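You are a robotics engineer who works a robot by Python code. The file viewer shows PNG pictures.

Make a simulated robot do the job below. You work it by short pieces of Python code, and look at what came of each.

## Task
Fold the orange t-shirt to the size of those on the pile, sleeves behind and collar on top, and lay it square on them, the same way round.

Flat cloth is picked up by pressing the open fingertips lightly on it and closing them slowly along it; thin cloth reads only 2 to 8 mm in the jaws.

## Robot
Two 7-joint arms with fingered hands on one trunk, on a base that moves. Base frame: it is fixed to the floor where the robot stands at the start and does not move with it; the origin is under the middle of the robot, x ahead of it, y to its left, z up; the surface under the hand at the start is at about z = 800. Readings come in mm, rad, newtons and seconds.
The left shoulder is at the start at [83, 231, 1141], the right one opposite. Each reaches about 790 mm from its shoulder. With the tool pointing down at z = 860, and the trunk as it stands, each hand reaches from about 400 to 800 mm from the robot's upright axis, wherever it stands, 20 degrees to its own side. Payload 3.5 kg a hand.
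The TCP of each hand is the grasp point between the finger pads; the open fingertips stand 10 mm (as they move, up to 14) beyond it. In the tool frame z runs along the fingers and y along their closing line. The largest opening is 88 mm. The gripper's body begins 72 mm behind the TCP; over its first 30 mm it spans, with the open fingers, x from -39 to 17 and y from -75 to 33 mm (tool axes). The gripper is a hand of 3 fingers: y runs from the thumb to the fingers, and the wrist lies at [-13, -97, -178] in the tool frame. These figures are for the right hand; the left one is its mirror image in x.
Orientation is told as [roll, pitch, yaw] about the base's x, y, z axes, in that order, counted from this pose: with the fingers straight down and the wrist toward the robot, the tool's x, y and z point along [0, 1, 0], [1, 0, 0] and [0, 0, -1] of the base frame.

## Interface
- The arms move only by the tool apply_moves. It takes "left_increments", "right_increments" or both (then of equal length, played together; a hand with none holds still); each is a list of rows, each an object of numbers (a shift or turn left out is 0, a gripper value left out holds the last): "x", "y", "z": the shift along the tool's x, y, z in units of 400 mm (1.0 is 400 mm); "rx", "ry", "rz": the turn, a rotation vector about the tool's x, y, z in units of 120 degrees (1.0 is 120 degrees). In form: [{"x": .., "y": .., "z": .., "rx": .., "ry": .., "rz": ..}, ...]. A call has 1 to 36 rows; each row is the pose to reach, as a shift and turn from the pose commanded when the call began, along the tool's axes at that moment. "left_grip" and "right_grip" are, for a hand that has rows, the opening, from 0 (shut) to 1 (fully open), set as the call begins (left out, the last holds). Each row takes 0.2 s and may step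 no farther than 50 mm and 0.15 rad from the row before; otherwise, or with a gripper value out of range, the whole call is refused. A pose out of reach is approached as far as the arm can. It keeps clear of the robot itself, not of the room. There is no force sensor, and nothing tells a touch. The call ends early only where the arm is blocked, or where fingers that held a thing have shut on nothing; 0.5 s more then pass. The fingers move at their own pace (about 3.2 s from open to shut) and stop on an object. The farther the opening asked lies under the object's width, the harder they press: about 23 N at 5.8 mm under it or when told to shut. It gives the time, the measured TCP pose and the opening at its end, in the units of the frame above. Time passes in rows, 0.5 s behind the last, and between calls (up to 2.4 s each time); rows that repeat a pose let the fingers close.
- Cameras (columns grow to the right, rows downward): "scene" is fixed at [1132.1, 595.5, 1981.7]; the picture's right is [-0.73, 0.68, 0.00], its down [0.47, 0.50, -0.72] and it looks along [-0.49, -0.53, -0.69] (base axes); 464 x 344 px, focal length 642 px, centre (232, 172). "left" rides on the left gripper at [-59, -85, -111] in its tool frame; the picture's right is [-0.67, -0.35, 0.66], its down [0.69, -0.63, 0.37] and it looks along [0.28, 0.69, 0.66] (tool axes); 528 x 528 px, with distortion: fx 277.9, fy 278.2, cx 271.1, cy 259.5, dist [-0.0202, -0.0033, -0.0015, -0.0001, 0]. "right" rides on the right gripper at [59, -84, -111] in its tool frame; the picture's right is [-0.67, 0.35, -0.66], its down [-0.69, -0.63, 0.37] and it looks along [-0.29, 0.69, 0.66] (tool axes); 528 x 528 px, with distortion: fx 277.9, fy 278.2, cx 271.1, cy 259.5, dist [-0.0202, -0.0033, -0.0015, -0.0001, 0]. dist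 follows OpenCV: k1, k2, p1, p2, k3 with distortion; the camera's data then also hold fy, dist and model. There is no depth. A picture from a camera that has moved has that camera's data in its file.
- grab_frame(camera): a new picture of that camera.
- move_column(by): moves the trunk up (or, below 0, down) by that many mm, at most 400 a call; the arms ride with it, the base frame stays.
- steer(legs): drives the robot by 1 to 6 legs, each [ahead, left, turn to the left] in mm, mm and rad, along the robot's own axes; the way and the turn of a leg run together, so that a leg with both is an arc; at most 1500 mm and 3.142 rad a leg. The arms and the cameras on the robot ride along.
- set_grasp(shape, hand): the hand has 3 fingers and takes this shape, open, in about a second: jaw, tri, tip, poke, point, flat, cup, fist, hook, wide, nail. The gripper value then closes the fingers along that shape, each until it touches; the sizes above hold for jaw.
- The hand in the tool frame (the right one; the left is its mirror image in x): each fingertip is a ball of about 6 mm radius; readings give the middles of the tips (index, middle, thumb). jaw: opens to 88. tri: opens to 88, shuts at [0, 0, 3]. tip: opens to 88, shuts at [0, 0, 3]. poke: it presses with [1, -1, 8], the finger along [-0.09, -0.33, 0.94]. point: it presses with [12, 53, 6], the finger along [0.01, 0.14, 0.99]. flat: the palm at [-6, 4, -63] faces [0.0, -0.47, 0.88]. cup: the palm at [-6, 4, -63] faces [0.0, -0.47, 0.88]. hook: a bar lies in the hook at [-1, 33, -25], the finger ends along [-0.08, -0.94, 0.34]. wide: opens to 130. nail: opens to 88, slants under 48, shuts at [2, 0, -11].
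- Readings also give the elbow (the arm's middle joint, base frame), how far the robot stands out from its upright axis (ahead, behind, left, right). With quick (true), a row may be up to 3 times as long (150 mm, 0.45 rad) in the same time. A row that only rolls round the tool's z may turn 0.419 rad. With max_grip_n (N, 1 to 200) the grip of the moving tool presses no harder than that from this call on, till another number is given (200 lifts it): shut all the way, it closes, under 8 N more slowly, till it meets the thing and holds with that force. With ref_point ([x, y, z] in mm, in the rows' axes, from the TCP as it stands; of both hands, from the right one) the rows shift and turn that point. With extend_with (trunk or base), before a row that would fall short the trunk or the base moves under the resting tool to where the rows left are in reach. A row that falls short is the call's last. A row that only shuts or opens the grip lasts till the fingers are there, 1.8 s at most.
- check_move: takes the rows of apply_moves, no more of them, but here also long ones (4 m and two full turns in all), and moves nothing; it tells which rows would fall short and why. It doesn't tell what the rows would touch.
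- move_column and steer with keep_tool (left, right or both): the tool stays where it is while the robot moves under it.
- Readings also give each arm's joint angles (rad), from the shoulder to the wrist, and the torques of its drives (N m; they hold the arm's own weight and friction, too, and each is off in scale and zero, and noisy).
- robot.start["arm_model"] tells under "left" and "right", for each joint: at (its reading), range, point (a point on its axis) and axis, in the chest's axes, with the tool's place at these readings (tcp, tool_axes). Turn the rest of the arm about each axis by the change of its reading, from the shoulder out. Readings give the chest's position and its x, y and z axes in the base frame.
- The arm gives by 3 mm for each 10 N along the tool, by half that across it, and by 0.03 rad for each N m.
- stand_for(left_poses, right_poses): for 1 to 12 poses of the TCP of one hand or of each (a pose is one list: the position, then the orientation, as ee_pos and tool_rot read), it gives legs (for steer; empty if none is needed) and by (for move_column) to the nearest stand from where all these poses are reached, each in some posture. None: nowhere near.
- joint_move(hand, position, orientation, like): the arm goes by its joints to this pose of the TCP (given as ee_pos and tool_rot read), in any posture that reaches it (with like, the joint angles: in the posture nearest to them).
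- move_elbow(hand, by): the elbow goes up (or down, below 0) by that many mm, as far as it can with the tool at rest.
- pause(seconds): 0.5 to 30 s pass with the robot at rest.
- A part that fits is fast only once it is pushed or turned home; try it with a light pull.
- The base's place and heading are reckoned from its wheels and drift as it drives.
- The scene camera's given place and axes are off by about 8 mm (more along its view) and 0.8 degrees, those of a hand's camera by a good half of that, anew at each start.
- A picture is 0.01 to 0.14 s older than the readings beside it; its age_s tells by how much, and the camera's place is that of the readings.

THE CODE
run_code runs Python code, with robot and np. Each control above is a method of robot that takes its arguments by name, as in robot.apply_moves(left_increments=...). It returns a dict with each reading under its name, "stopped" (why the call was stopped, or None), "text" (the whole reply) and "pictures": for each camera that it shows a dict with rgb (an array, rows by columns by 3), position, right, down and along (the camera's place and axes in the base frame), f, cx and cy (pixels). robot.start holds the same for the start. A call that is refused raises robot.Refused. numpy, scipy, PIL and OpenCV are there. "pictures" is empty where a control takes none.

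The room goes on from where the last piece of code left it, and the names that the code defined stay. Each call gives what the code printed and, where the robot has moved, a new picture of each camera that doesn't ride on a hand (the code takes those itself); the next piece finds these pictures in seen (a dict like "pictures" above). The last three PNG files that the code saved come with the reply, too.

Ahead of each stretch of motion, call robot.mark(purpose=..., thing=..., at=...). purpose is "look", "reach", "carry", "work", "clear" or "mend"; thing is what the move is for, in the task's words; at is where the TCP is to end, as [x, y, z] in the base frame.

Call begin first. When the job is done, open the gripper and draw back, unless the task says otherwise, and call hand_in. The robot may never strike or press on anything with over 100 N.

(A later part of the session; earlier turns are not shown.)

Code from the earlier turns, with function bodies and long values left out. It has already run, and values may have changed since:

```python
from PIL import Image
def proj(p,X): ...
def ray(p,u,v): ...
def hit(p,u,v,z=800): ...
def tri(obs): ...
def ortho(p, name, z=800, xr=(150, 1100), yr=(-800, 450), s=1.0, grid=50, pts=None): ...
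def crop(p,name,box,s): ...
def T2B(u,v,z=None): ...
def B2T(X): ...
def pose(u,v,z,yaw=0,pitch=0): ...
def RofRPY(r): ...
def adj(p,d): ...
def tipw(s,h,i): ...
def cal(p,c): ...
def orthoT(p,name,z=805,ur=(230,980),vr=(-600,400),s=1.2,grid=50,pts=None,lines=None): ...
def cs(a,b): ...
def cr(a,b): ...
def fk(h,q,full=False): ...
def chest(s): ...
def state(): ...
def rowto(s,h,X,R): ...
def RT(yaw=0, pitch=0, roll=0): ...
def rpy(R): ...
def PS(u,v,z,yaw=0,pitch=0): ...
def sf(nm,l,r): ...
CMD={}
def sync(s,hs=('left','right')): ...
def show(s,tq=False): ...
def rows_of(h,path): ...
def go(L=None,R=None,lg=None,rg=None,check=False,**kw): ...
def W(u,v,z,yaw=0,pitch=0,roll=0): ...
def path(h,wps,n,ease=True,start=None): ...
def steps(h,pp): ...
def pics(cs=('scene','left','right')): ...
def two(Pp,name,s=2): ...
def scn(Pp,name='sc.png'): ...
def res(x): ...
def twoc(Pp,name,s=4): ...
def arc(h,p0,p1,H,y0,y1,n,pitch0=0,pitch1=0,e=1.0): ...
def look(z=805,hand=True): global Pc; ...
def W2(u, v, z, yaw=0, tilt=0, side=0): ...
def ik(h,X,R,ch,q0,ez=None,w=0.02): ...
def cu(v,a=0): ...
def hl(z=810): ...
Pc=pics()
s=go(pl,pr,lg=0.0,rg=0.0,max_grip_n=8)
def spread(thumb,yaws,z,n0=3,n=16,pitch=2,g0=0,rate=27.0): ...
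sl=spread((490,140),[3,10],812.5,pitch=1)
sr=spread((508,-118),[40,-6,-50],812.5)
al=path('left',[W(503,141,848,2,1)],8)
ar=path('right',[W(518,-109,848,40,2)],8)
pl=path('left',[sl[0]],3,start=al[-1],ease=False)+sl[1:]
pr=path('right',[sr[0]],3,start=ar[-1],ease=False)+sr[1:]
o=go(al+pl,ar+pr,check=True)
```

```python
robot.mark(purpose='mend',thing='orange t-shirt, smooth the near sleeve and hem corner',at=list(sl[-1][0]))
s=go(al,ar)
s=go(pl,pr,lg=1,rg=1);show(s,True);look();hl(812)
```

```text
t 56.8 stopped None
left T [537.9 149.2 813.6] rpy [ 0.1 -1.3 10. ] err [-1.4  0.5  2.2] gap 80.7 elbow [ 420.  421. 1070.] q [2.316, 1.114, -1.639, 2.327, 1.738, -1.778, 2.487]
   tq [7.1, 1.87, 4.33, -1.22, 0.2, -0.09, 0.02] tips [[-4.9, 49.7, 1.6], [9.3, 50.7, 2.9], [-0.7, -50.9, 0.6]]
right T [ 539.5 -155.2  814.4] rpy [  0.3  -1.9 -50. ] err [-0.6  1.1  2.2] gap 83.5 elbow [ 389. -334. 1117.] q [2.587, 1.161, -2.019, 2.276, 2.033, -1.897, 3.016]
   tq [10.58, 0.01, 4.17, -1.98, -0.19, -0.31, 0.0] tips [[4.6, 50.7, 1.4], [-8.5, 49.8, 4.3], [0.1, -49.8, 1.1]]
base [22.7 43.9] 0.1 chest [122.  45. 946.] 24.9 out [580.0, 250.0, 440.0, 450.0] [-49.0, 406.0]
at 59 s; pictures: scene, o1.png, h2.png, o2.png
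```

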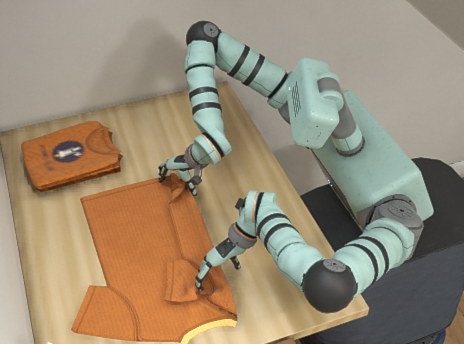

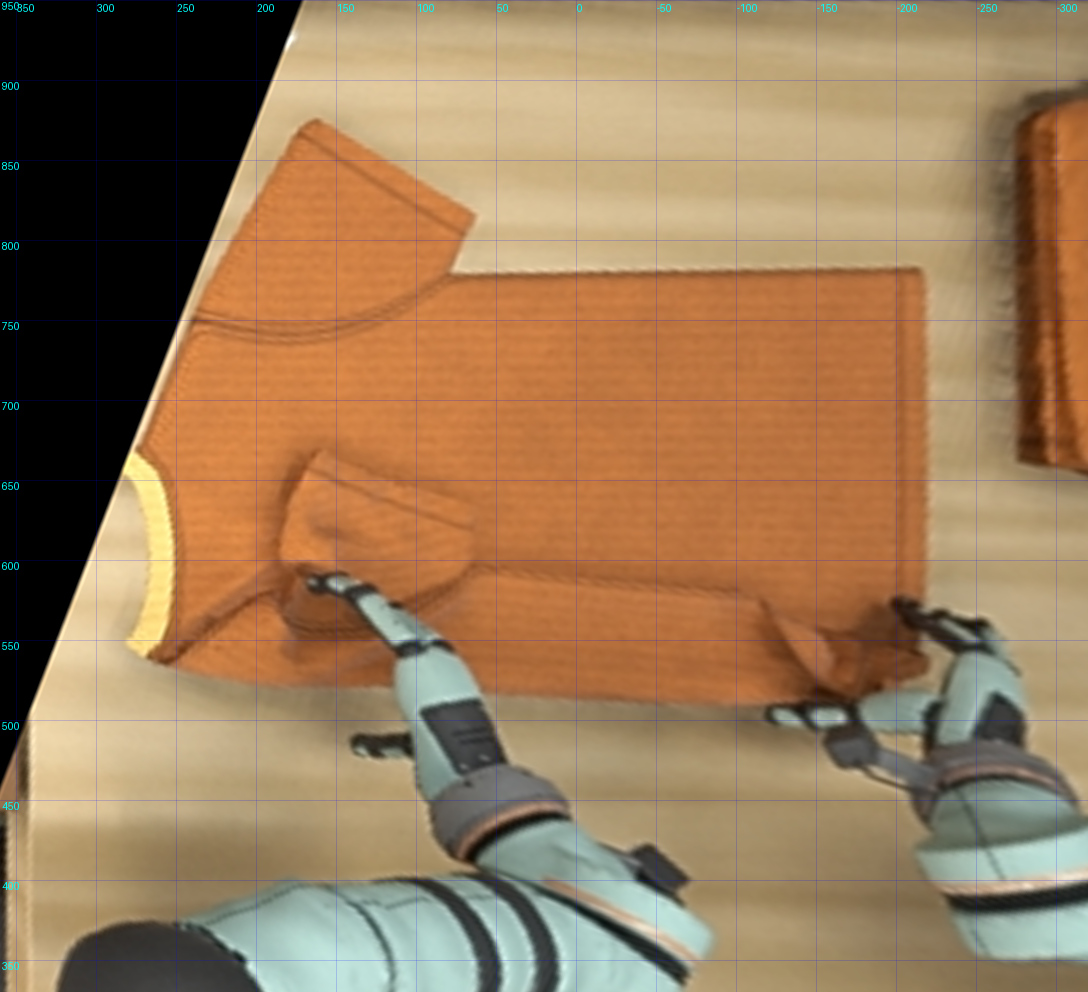

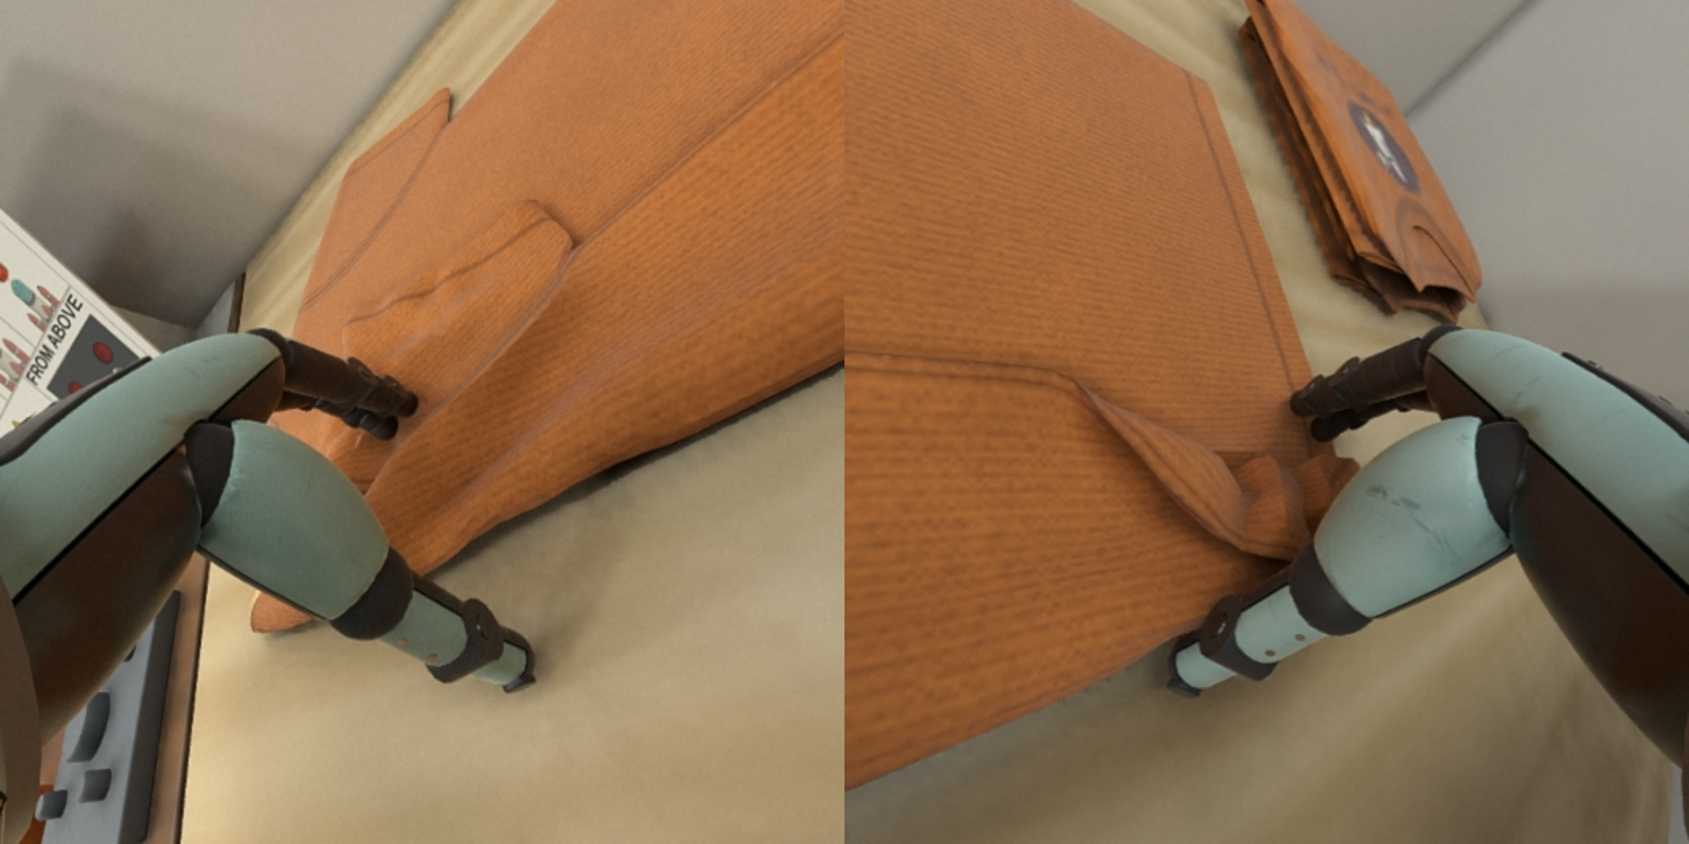

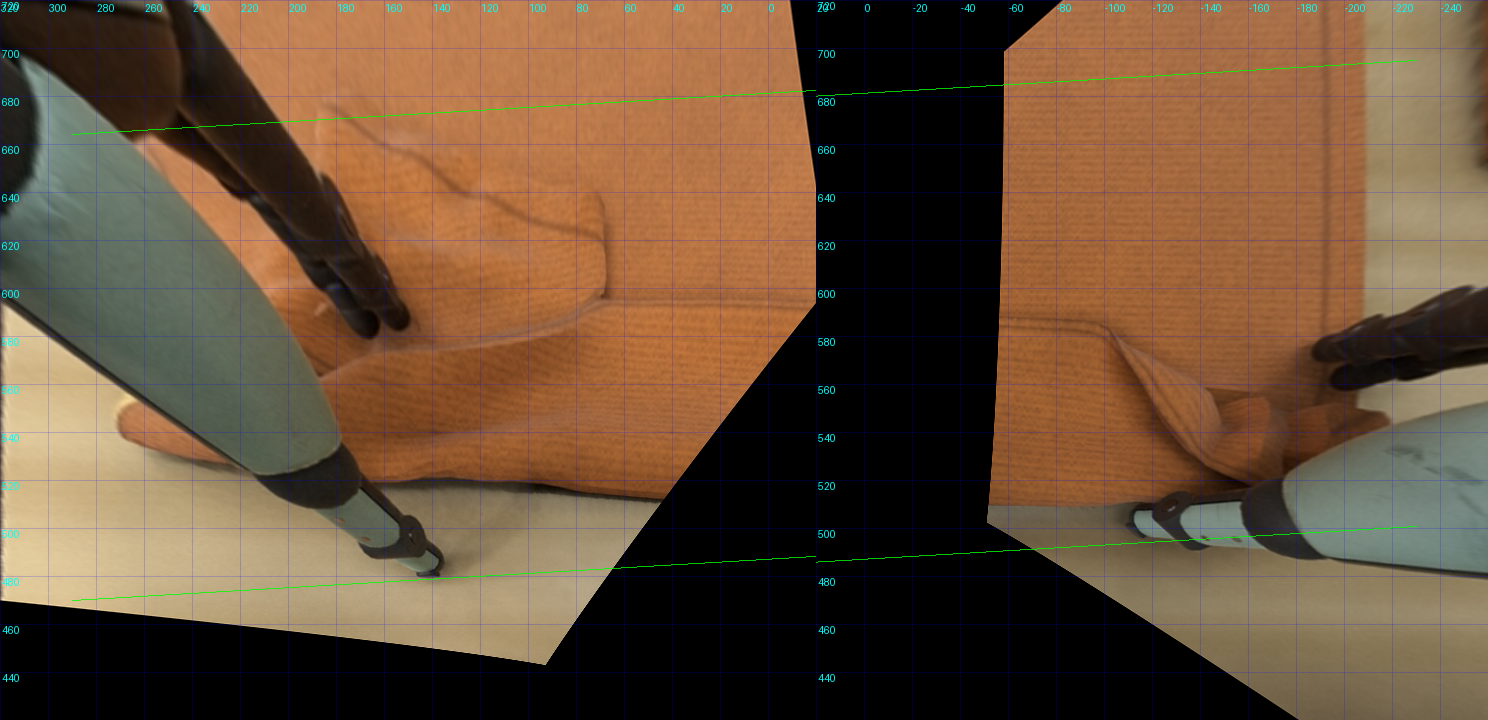

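```python
def byfinger(u,v,zb,yaw,pitch):
    # TCP pose that puts the middle of the two open fingertips' underside at (u,v,zb)
    R=RT(yaw,pitch); f=R@np.array([-2,50,2.8])
    return (T2B(u,v,zb+6)-f,R)
pL=CMD['left'];dl=np.r_[T2B(-26,0),0]
pl=path('left',[(pL[0]+dl,pL[1])],10)
pr=path('right',[byfinger(568,-195,835,-46,-3),byfinger(520,-186,842,-38,-7),byfinger(492,-180,828,-32,-8),byfinger(491,-180,812,-30,-8)],10)
pl+=[pl[-1]]*10
pr+=path('right',[byfinger(545,-188,811,-30,-8),byfinger(597,-198,808,-30,-9)],10,start=pr[-1])
print(steps('left',pl),steps('right',pr))
o=go(pl,pr,check=True)
if 'every row' in o['text']:
    robot.mark(purpose='mend',thing='orange t-shirt, draw the near edge back and brush the hem corner flat',at=list(pr[-1][0]))
    s=go(pl,pr);show(s,True);look();hl(812)
```

```text
(np.float64(3.2), 0.0) (np.float64(19.9), 0.051)
check: right hand would fall short: row 8, 9, 10, 11, 12 (row 8: joint 4 at its end (1 is at the shoulder); short by 6.0 mm and 0.017 rad; another posture of the arm reaches the last pose; with extend_with the robot looks for a place from which the rows are in reach)
at 61 s; pictures: scene
```

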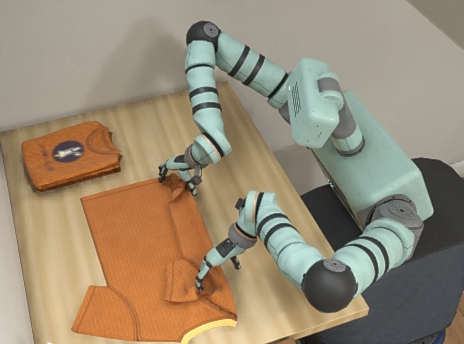

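```python
pr=path('right',[byfinger(568,-195,835,-46,-5),byfinger(520,-186,842,-32,-15),byfinger(492,-180,828,-22,-20),byfinger(491,-180,812,-20,-20)],10)
pr+=path('right',[byfinger(545,-188,811,-20,-16),byfinger(597,-198,808,-20,-12)],10,start=pr[-1])
print(steps('left',pl),steps('right',pr))
o=go(pl,pr,check=True)
if 'every row' in o['text']:
    robot.mark(purpose='mend',thing='orange t-shirt, draw the near edge back and brush the hem corner flat',at=list(pr[-1][0]))
    s=go(pl,pr);show(s,True);look();hl(812)
```

```text
(np.float64(3.2), 0.0) (np.float64(19.0), 0.086)
check: every row is in reach
t 68.1 stopped None
left T [512.7 149.  813.3] rpy [ 0.2 -1.4 10. ] err [-0.5  0.3  1.9] gap 80.6 elbow [ 417.  418. 1078.] q [2.356, 1.112, -1.655, 2.414, 1.772, -1.808, 2.587]
   tq [6.37, 1.3, 4.21, -0.96, 0.46, 0.23, -0.07] tips [[-4.9, 49.7, 1.6], [9.6, 49.5, 2.1], [-0.7, -50.9, 0.6]]
right T [ 551.9 -179.5  828.2] rpy [  0.2  11.9 -19.8] err [-0.3  0.1  1.1] gap 83.5 elbow [ 342. -415. 1069.] q [2.382, 1.496, -1.761, 2.211, 1.944, -1.618, 2.046]
   tq [8.78, -0.52, 4.74, -1.81, -0.25, 0.04, 0.0] tips [[4.6, 50.7, 1.4], [-8.5, 49.8, 4.3], [0.1, -49.8, 1.1]]
base [22.7 43.9] 0.1 chest [123.  44. 946.] 24.9 out [590.0, 250.0, 440.0, 530.0] [-49.0, 406.0]
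at 70 s; pictures: scene, o1.png, h2.png, o2.png
```

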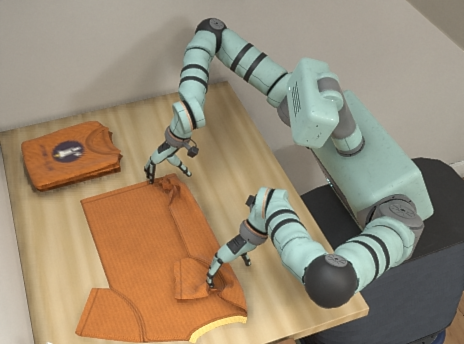

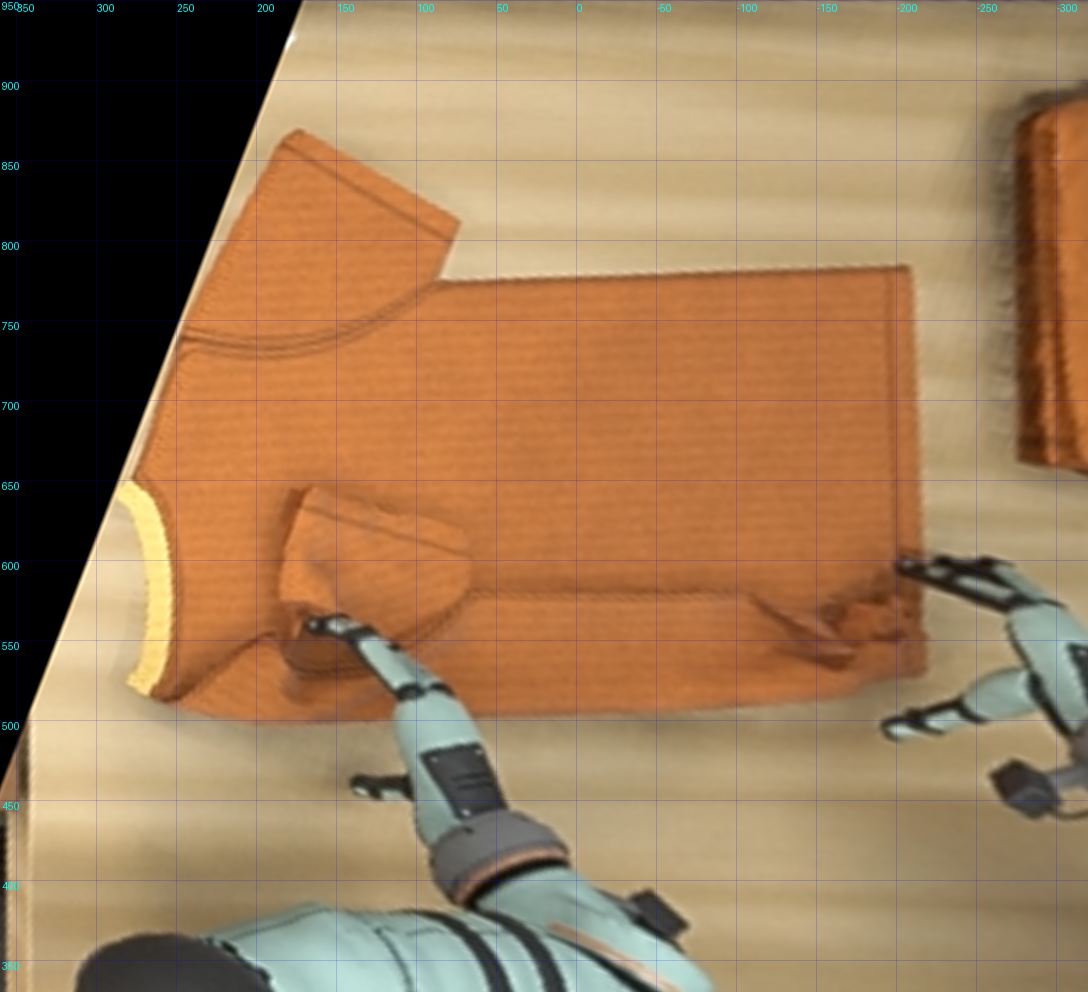

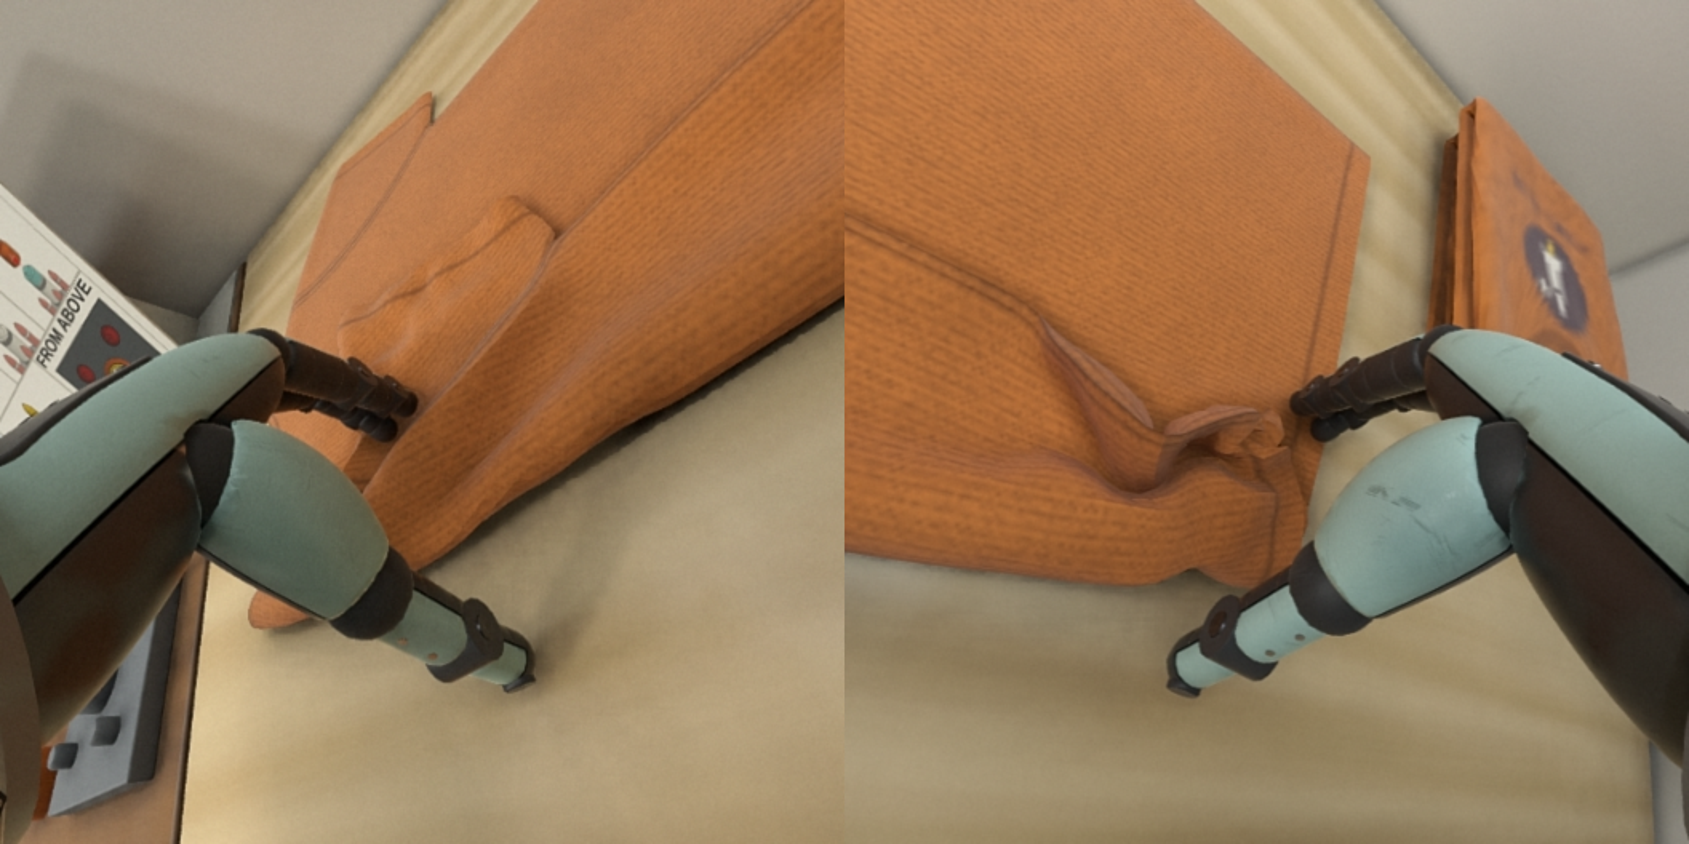

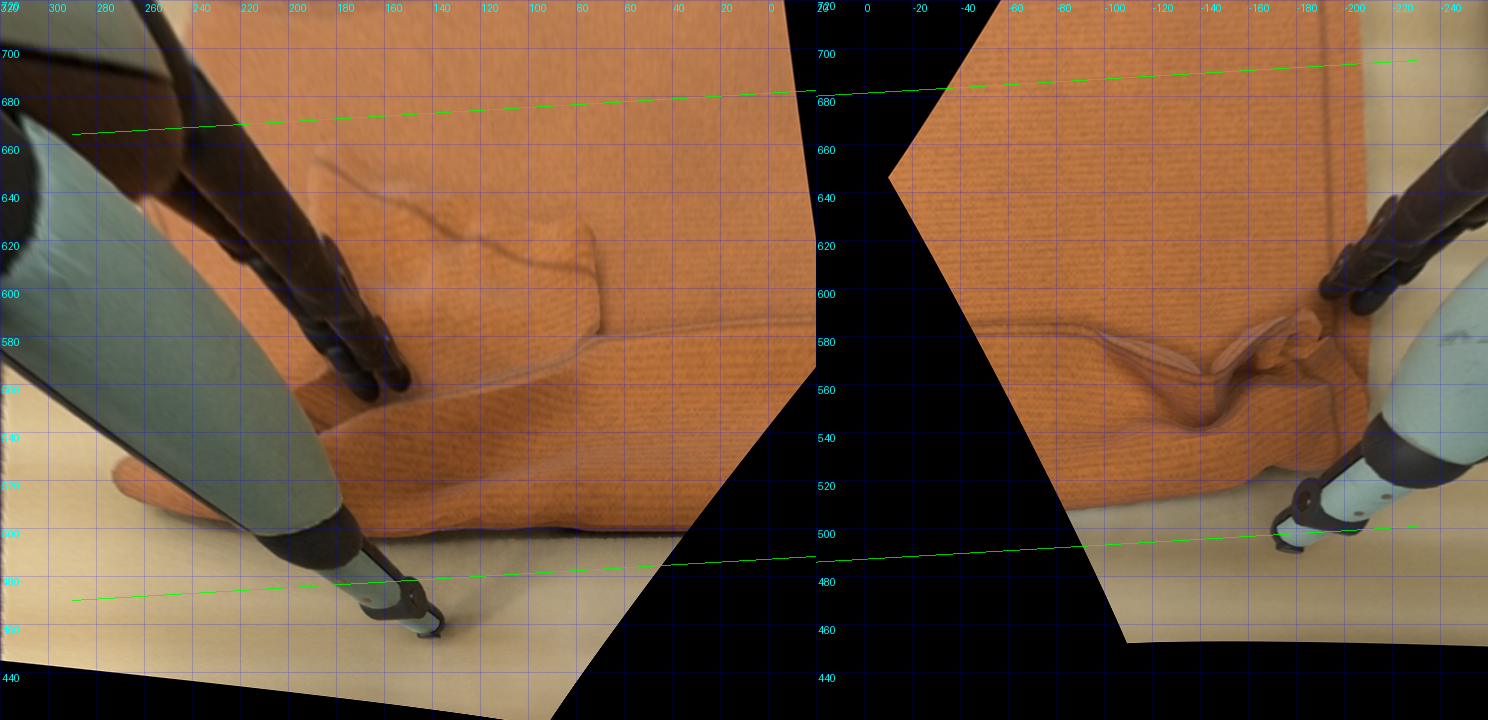

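```python
pl=path('left',[W(514,149,840,10,1),W(650,148,885,-5),W(790,146,875,-20),W(824,144,845,-22,1.5)],15)
pr=path('right',[W(555,-180,848,-18,-10),W(660,-183,875,-6,-3),W(740,-185,865,2),W(759,-186,845,3,1.5)],15)
print(steps('left',pl),steps('right',pr))
gl=[W(824,144,808,-22,1.5),W(811,149,808,-22,1.5)];gr=[W(759,-186,808,3,1.5),W(748,-186,808,3,1.5)]
fl=path('left',[W(780,148,870,-12,8),W(700,147,900,0,20),W(630,145,870,15,30),W(596,144,830,22,35)],12,start=gl[-1])
fr=path('right',[W(738,-186,835,3,8),W(715,-187,845,3,20),W(695,-188,838,3,30),W(682,-188,828,3,35)],12,start=gr[-1])
o=go(pl+gl+fl,pr+gr+fr,check=True)
```

```text
(np.float64(36.1), 0.055) (np.float64(24.0), 0.044)
check: every row is in reach
at 72 s; pictures: scene
```

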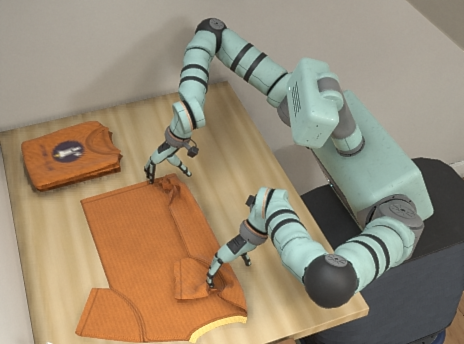

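```python
robot.mark(purpose='reach',thing='orange t-shirt, far cuff and far hem corner',at=list(T2B(824,144,808)))
s=go(pl,pr,lg=0.30,rg=0.27);show(s,True);look()
tp=[B2T(tipw(s,h,i)) for h in ('left','right') for i in range(3)];print(np.round(tp))
a=orthoT(cal(Pc['left'],'left'),None,z=805,ur=(680,920),vr=(20,260),s=3,grid=20,pts=tp);b=orthoT(cal(Pc['right'],'right'),None,z=805,ur=(620,860),vr=(-280,-40),s=3,grid=20,pts=tp)
Image.fromarray(np.hstack([np.array(a),np.array(b)])).save('o2.png')
```

```text
t 76.6 stopped None
left T [823.8 145.1 846.8] rpy [  0.   -1.8 -22. ] err [-0.2  1.1  1.8] gap 26.8 elbow [478. 331. 983.] q [2.021, 0.721, -1.216, 0.873, 1.773, -1.244, 0.59]
   tq [12.12, 4.16, 5.62, -0.24, -0.14, 0.25, -0.05] tips [[-5.4, 19.1, 2.4], [8.8, 19.9, 4.1], [-0.5, -20.2, 3.4]]
right T [ 758.5 -185.8  846.4] rpy [ 0.1 -1.3  3. ] err [-0.5  0.2  1.4] gap 24.6 elbow [ 413. -363. 1035.] q [2.159, 1.21, -1.606, 1.459, 1.738, -1.159, 1.098]
   tq [13.68, 3.25, 5.34, -1.37, -0.18, 0.16, 0.05] tips [[4.8, 17.9, 2.1], [-9.7, 18.3, 2.7], [0.5, -19.3, 1.9]]
base [22.7 43.9] 0.1 chest [124.  44. 945.] 25.1 out [850.0, 250.0, 350.0, 480.0] [-49.0, 406.0]
[[ 840.  133.  845.]
 [ 846.  146.  843.]
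 [ 805.  152.  843.]
 [ 776. -180.  845.]
 [ 777. -194.  844.]
 [ 739. -186.  844.]]
at 77 s; pictures: scene, o1.png, h2.png, o2.png
```

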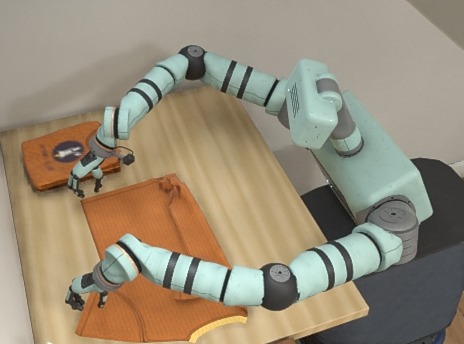

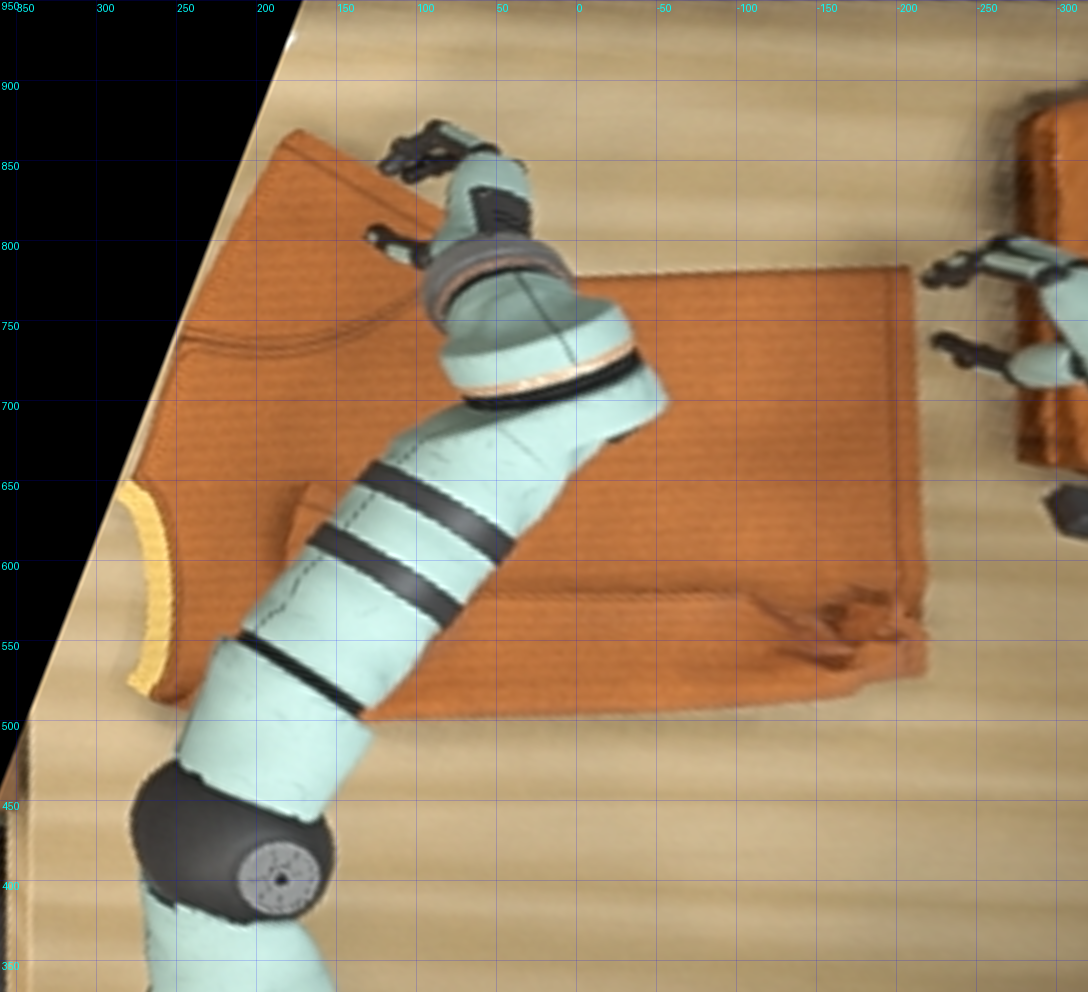

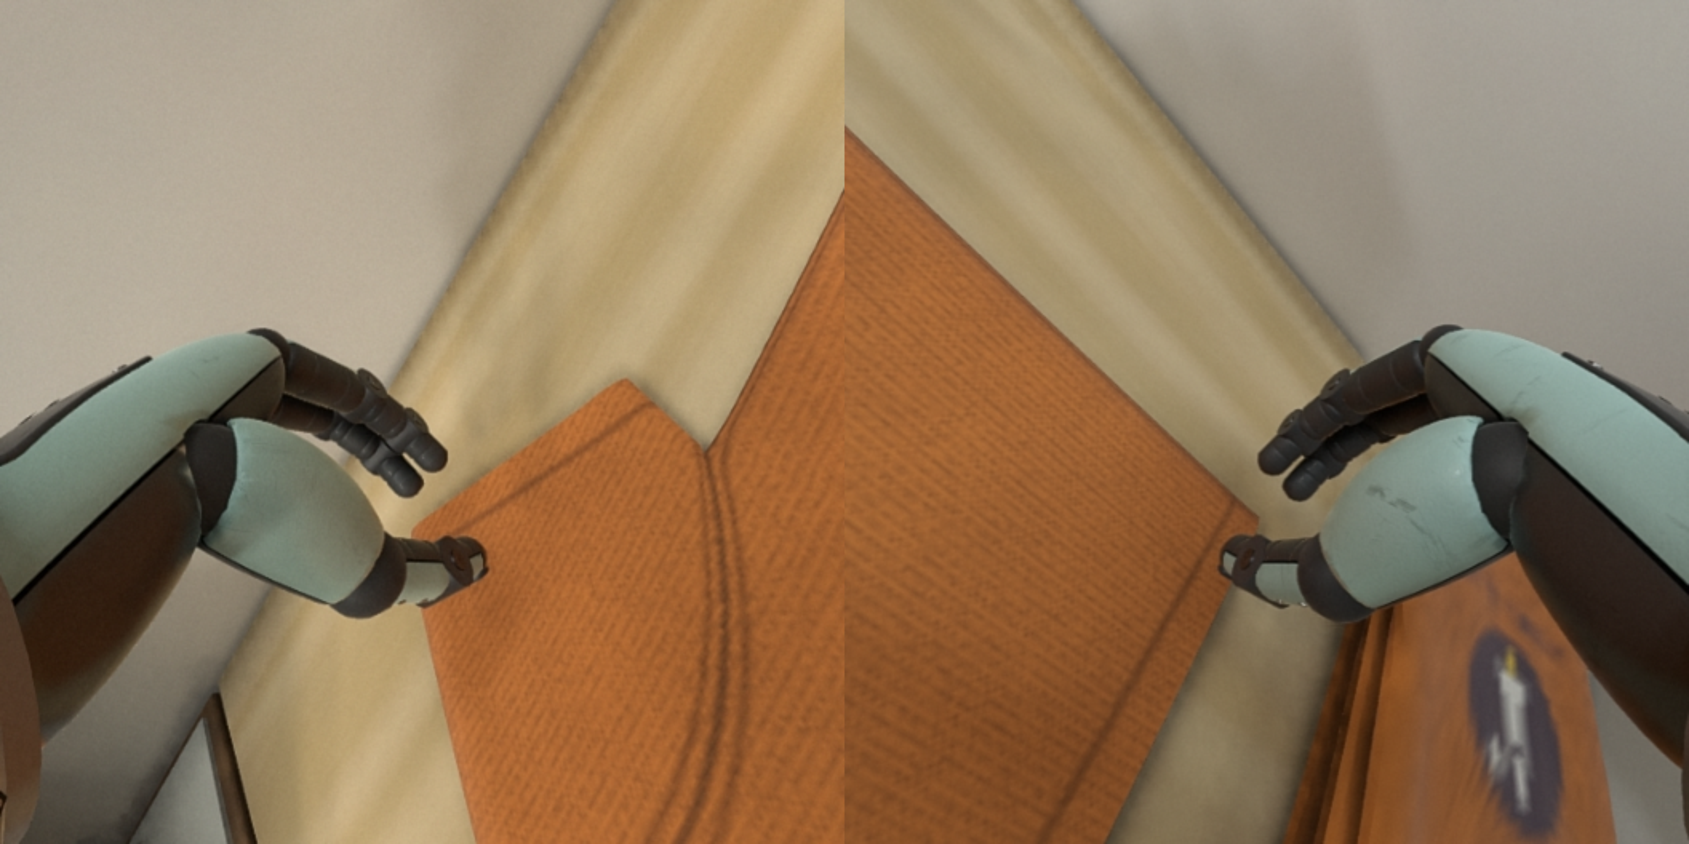

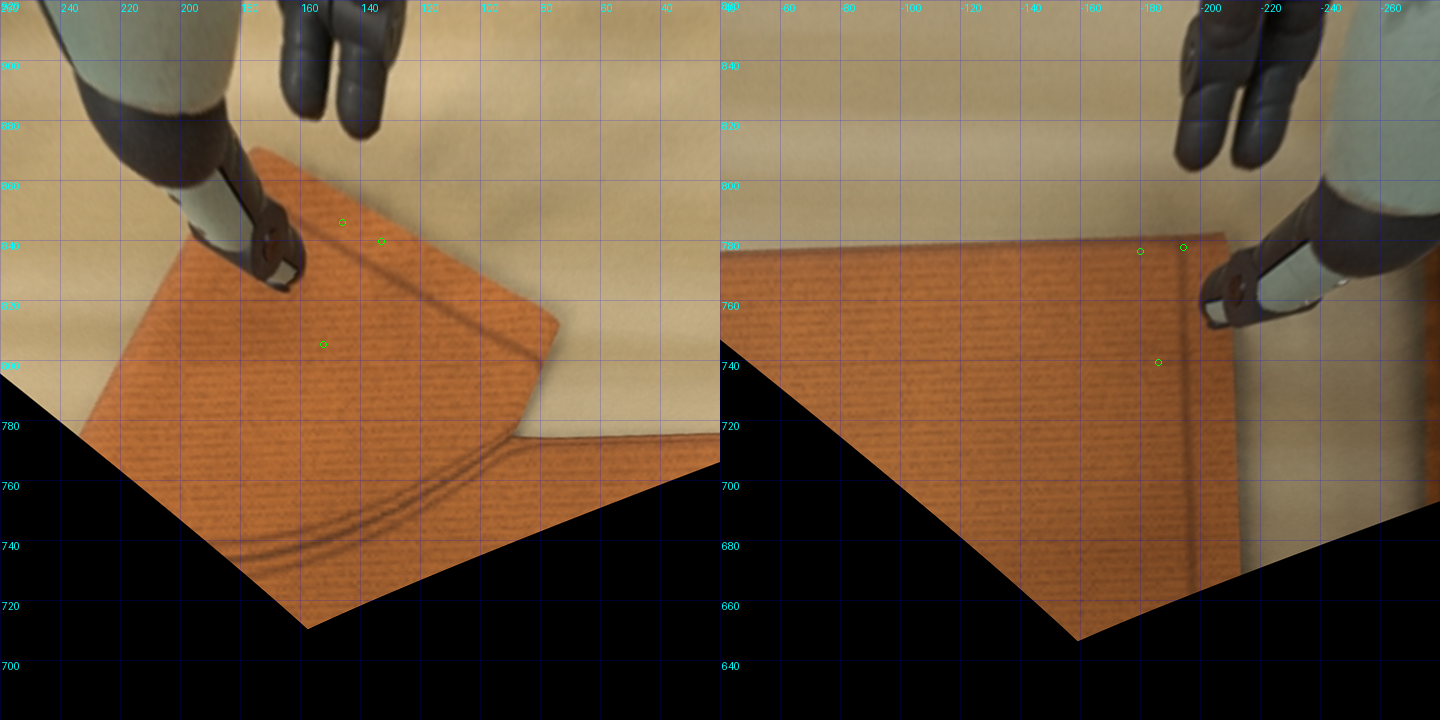

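```python
robot.mark(purpose='reach',thing='orange t-shirt, pinch far cuff and far hem corner',at=list(T2B(812,148,808)))
s=go(path('left',[W(823,144,808,-22,1)],4),path('right',[W(757,-186,808,3,1)],4));show(s,True)
pl=path('left',[W(812,148.5,807.5,-22,1)],4,ease=False);pr=path('right',[W(746,-186.5,807.5,3,1)],4,ease=False)
s=go(pl+[pl[-1]]*2,pr+[pr[-1]]*2,lg=0,rg=0,max_grip_n=8);show(s,True);look();twoc(Pc,'h.png')
```

```text
t 77.9 stopped None
left T [822.5 144.3 812.2] rpy [  0.   -1.2 -21.9] err [-0.5  0.3  4.2] gap 27.2 elbow [479. 333. 970.] q [1.972, 0.71, -1.26, 0.883, 1.751, -1.168, 0.583]
   tq [9.97, 3.16, 3.87, -0.06, 0.12, -0.2, -0.09] tips [[-5.4, 19.1, 2.4], [8.8, 19.9, 4.1], [0.3, -19.5, 2.1]]
right T [ 756.2 -185.2  811.5] rpy [ 0.2 -1.4  3. ] err [-0.8  0.8  3.5] gap 24.8 elbow [ 416. -365. 1022.] q [2.091, 1.201, -1.618, 1.487, 1.648, -1.086, 1.136]
   tq [10.31, 2.3, 3.73, -0.82, 0.09, 0.02, -0.05] tips [[4.8, 17.9, 2.1], [-9.7, 18.3, 2.7], [0.2, -17.8, 2.1]]
base [22.7 43.9] 0.1 chest [122.  44. 946.] 24.8 out [850.0, 250.0, 350.0, 480.0] [-49.0, 406.0]
t 79.6 stopped None
left T [811.4 148.3 813. ] rpy [  0.   -1.4 -21.9] err [-0.6 -0.2  5.5] gap 0.0 elbow [475. 349. 971.] q [1.963, 0.766, -1.267, 0.988, 1.73, -1.168, 0.644]
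   tq [8.07, 2.89, 1.53, -0.46, 0.07, -0.7, -0.15] tips [[-5.9, 4.6, 4.4], [9.4, 1.7, 4.3], [-0.1, -7.7, 4.9]]
right T [ 745.  -185.9  812.5] rpy [ 0.  -1.1  2.9] err [-1.   0.6  5. ] gap 0.0 elbow [ 411. -371. 1024.] q [2.096, 1.229, -1.62, 1.539, 1.641, -1.101, 1.168]
   tq [8.53, 2.63, 2.47, -0.26, 0.28, -0.24, -0.03] tips [[5.9, 4.0, 4.2], [-10.2, 3.4, 3.7], [-0.6, -9.1, 3.9]]
base [22.7 43.9] 0.1 chest [122.  44. 946.] 24.8 out [830.0, 250.0, 370.0, 490.0] [-49.0, 406.0]
at 80 s; pictures: scene, o1.png, h2.png, h.png
```

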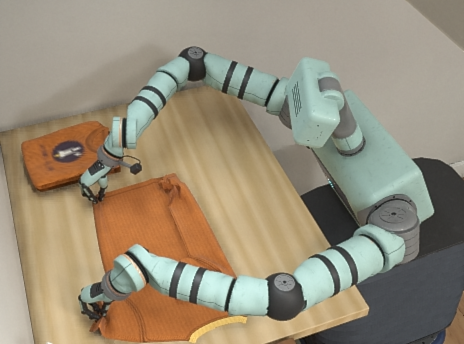

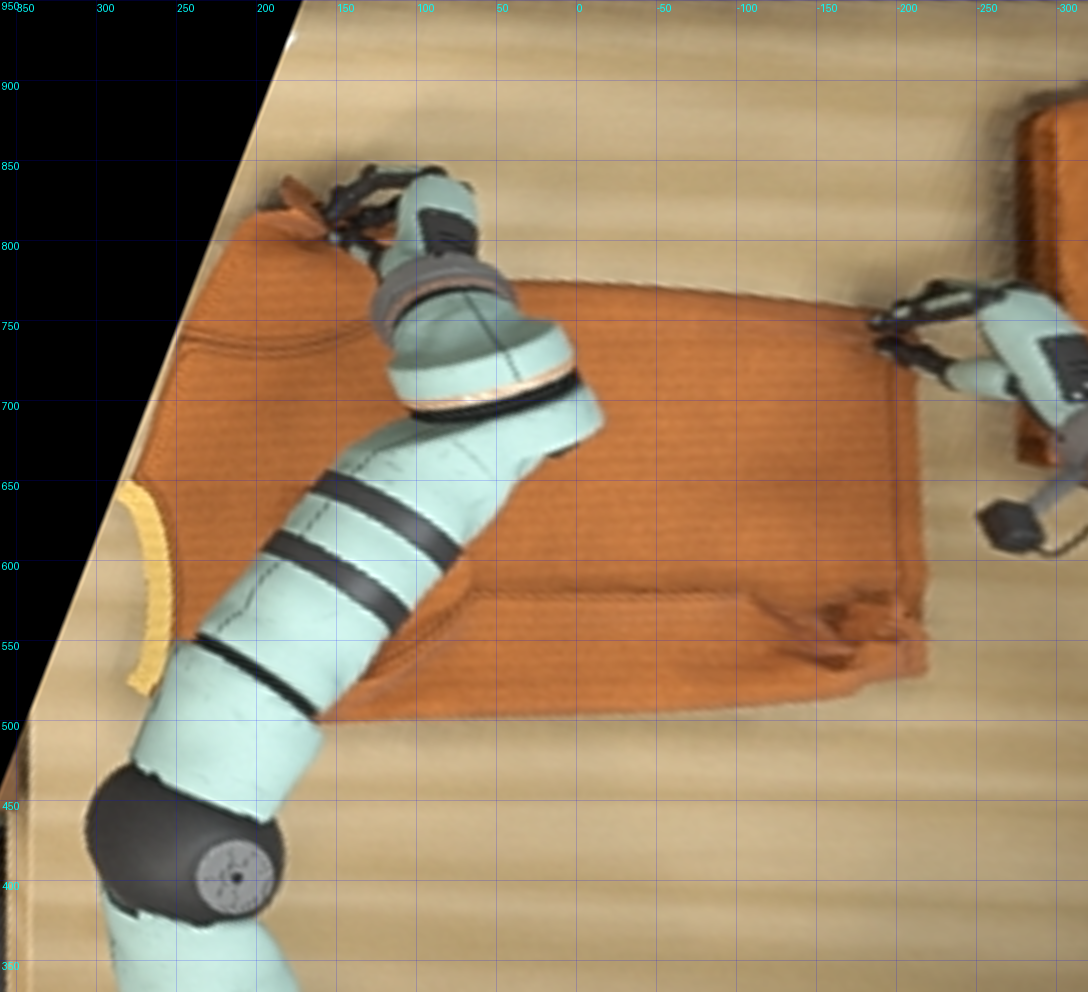

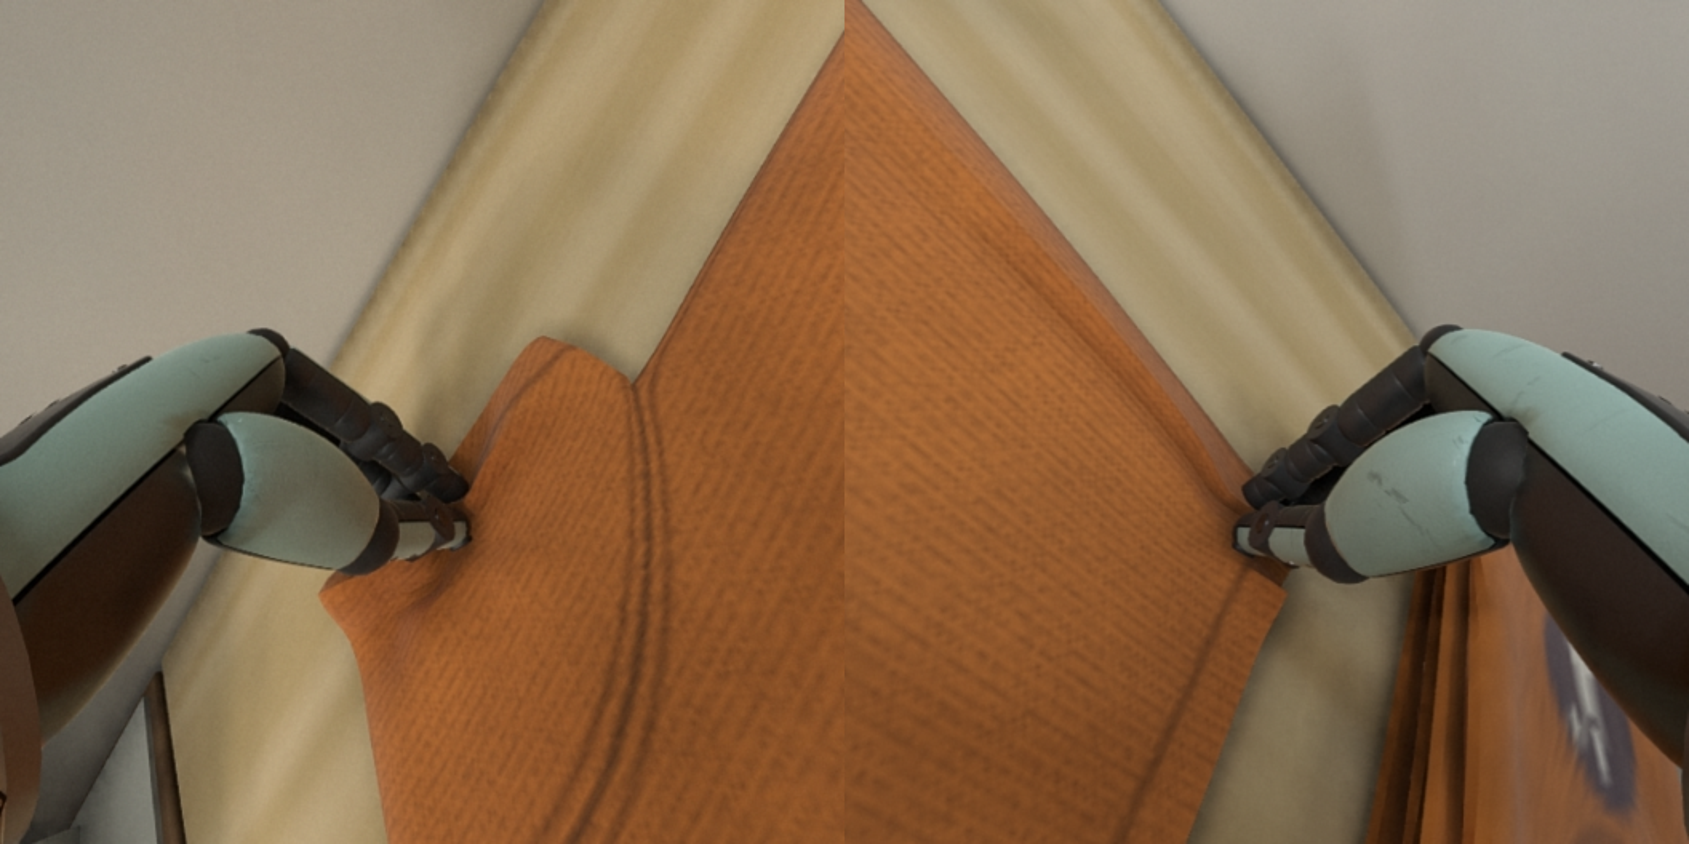

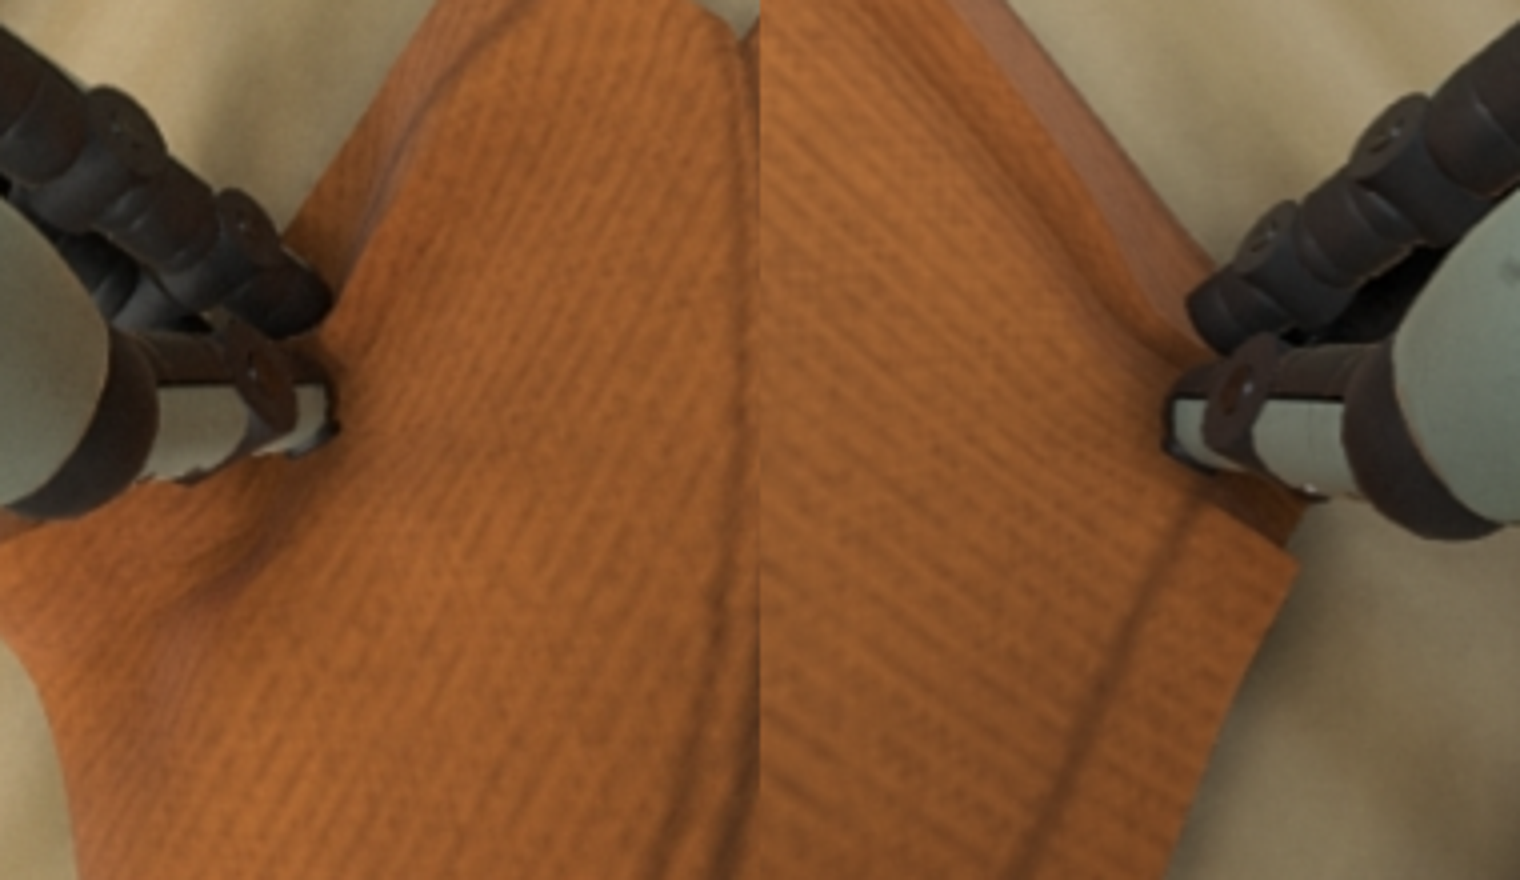

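```python
robot.mark(purpose='work',thing='orange t-shirt, fold far side and sleeve over the back',at=list(T2B(596,144,830)))
fl=path('left',[W(803,148,838,-20,3),W(768,148,876,-12,9),W(700,147,897,0,20),W(645,146,878,12,28)],13)
fr=path('right',[W(743,-186,822,3,3),W(735,-186,834,3,9),W(716,-187,842,3,20),W(700,-188,838,3,28)],13)
print(steps('left',fl),steps('right',fr))
s=go(fl,fr);show(s);look()
def cu(v,a=0): return 593-0.044*(v-40)+a
ln=[[(cu(v,a),v) for v in (-230,290)] for a in (-91,102)]
def hl(z=810,ur=(470,800)):
    a=orthoT(cal(Pc['left'],'left'),None,z=z,ur=ur,vr=(-20,320),s=2.4,grid=20,lines=ln);b=orthoT(cal(Pc['right'],'right'),None,z=z,ur=ur,vr=(-260,20),s=2.4,grid=20,lines=ln)
    Image.fromarray(np.hstack([np.array(a),np.array(b)])).save('o2.png')
def look(z=808,hand=True):
    global Pc
    Pc=pics()
    orthoT(cal(Pc['scene'],'scene'),'o1.png',z=z,ur=(400,950),vr=(-320,360),s=1.8,lines=ln)
    if hand: two(Pc,'h2.png',1.6)
look();hl()
```

```text
(np.float64(21.7), 0.078) (np.float64(7.9), 0.047)
t 83.0 stopped None
left T [644.1 146.  878.7] rpy [ -0.4 -28.   12.2] err [-0.9 -0.   0.7] gap 0.0 elbow [ 439.  405. 1047.] q [2.215, 1.035, -1.536, 2.155, 1.391, -2.028, 2.527]
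right T [ 699.2 -187.4  839.7] rpy [  0.  -27.7   2.9] err [-0.8  0.6  1.7] gap 0.0 elbow [ 352. -429. 1016.] q [1.988, 1.496, -1.566, 2.091, 0.82, -1.075, 1.813]
base [22.7 43.9] 0.1 chest [123.  44. 946.] 25.0 out [700.0, 250.0, 420.0, 550.0] [-49.0, 406.0]
at 88 s; pictures: scene, o1.png, h2.png, o2.png
```

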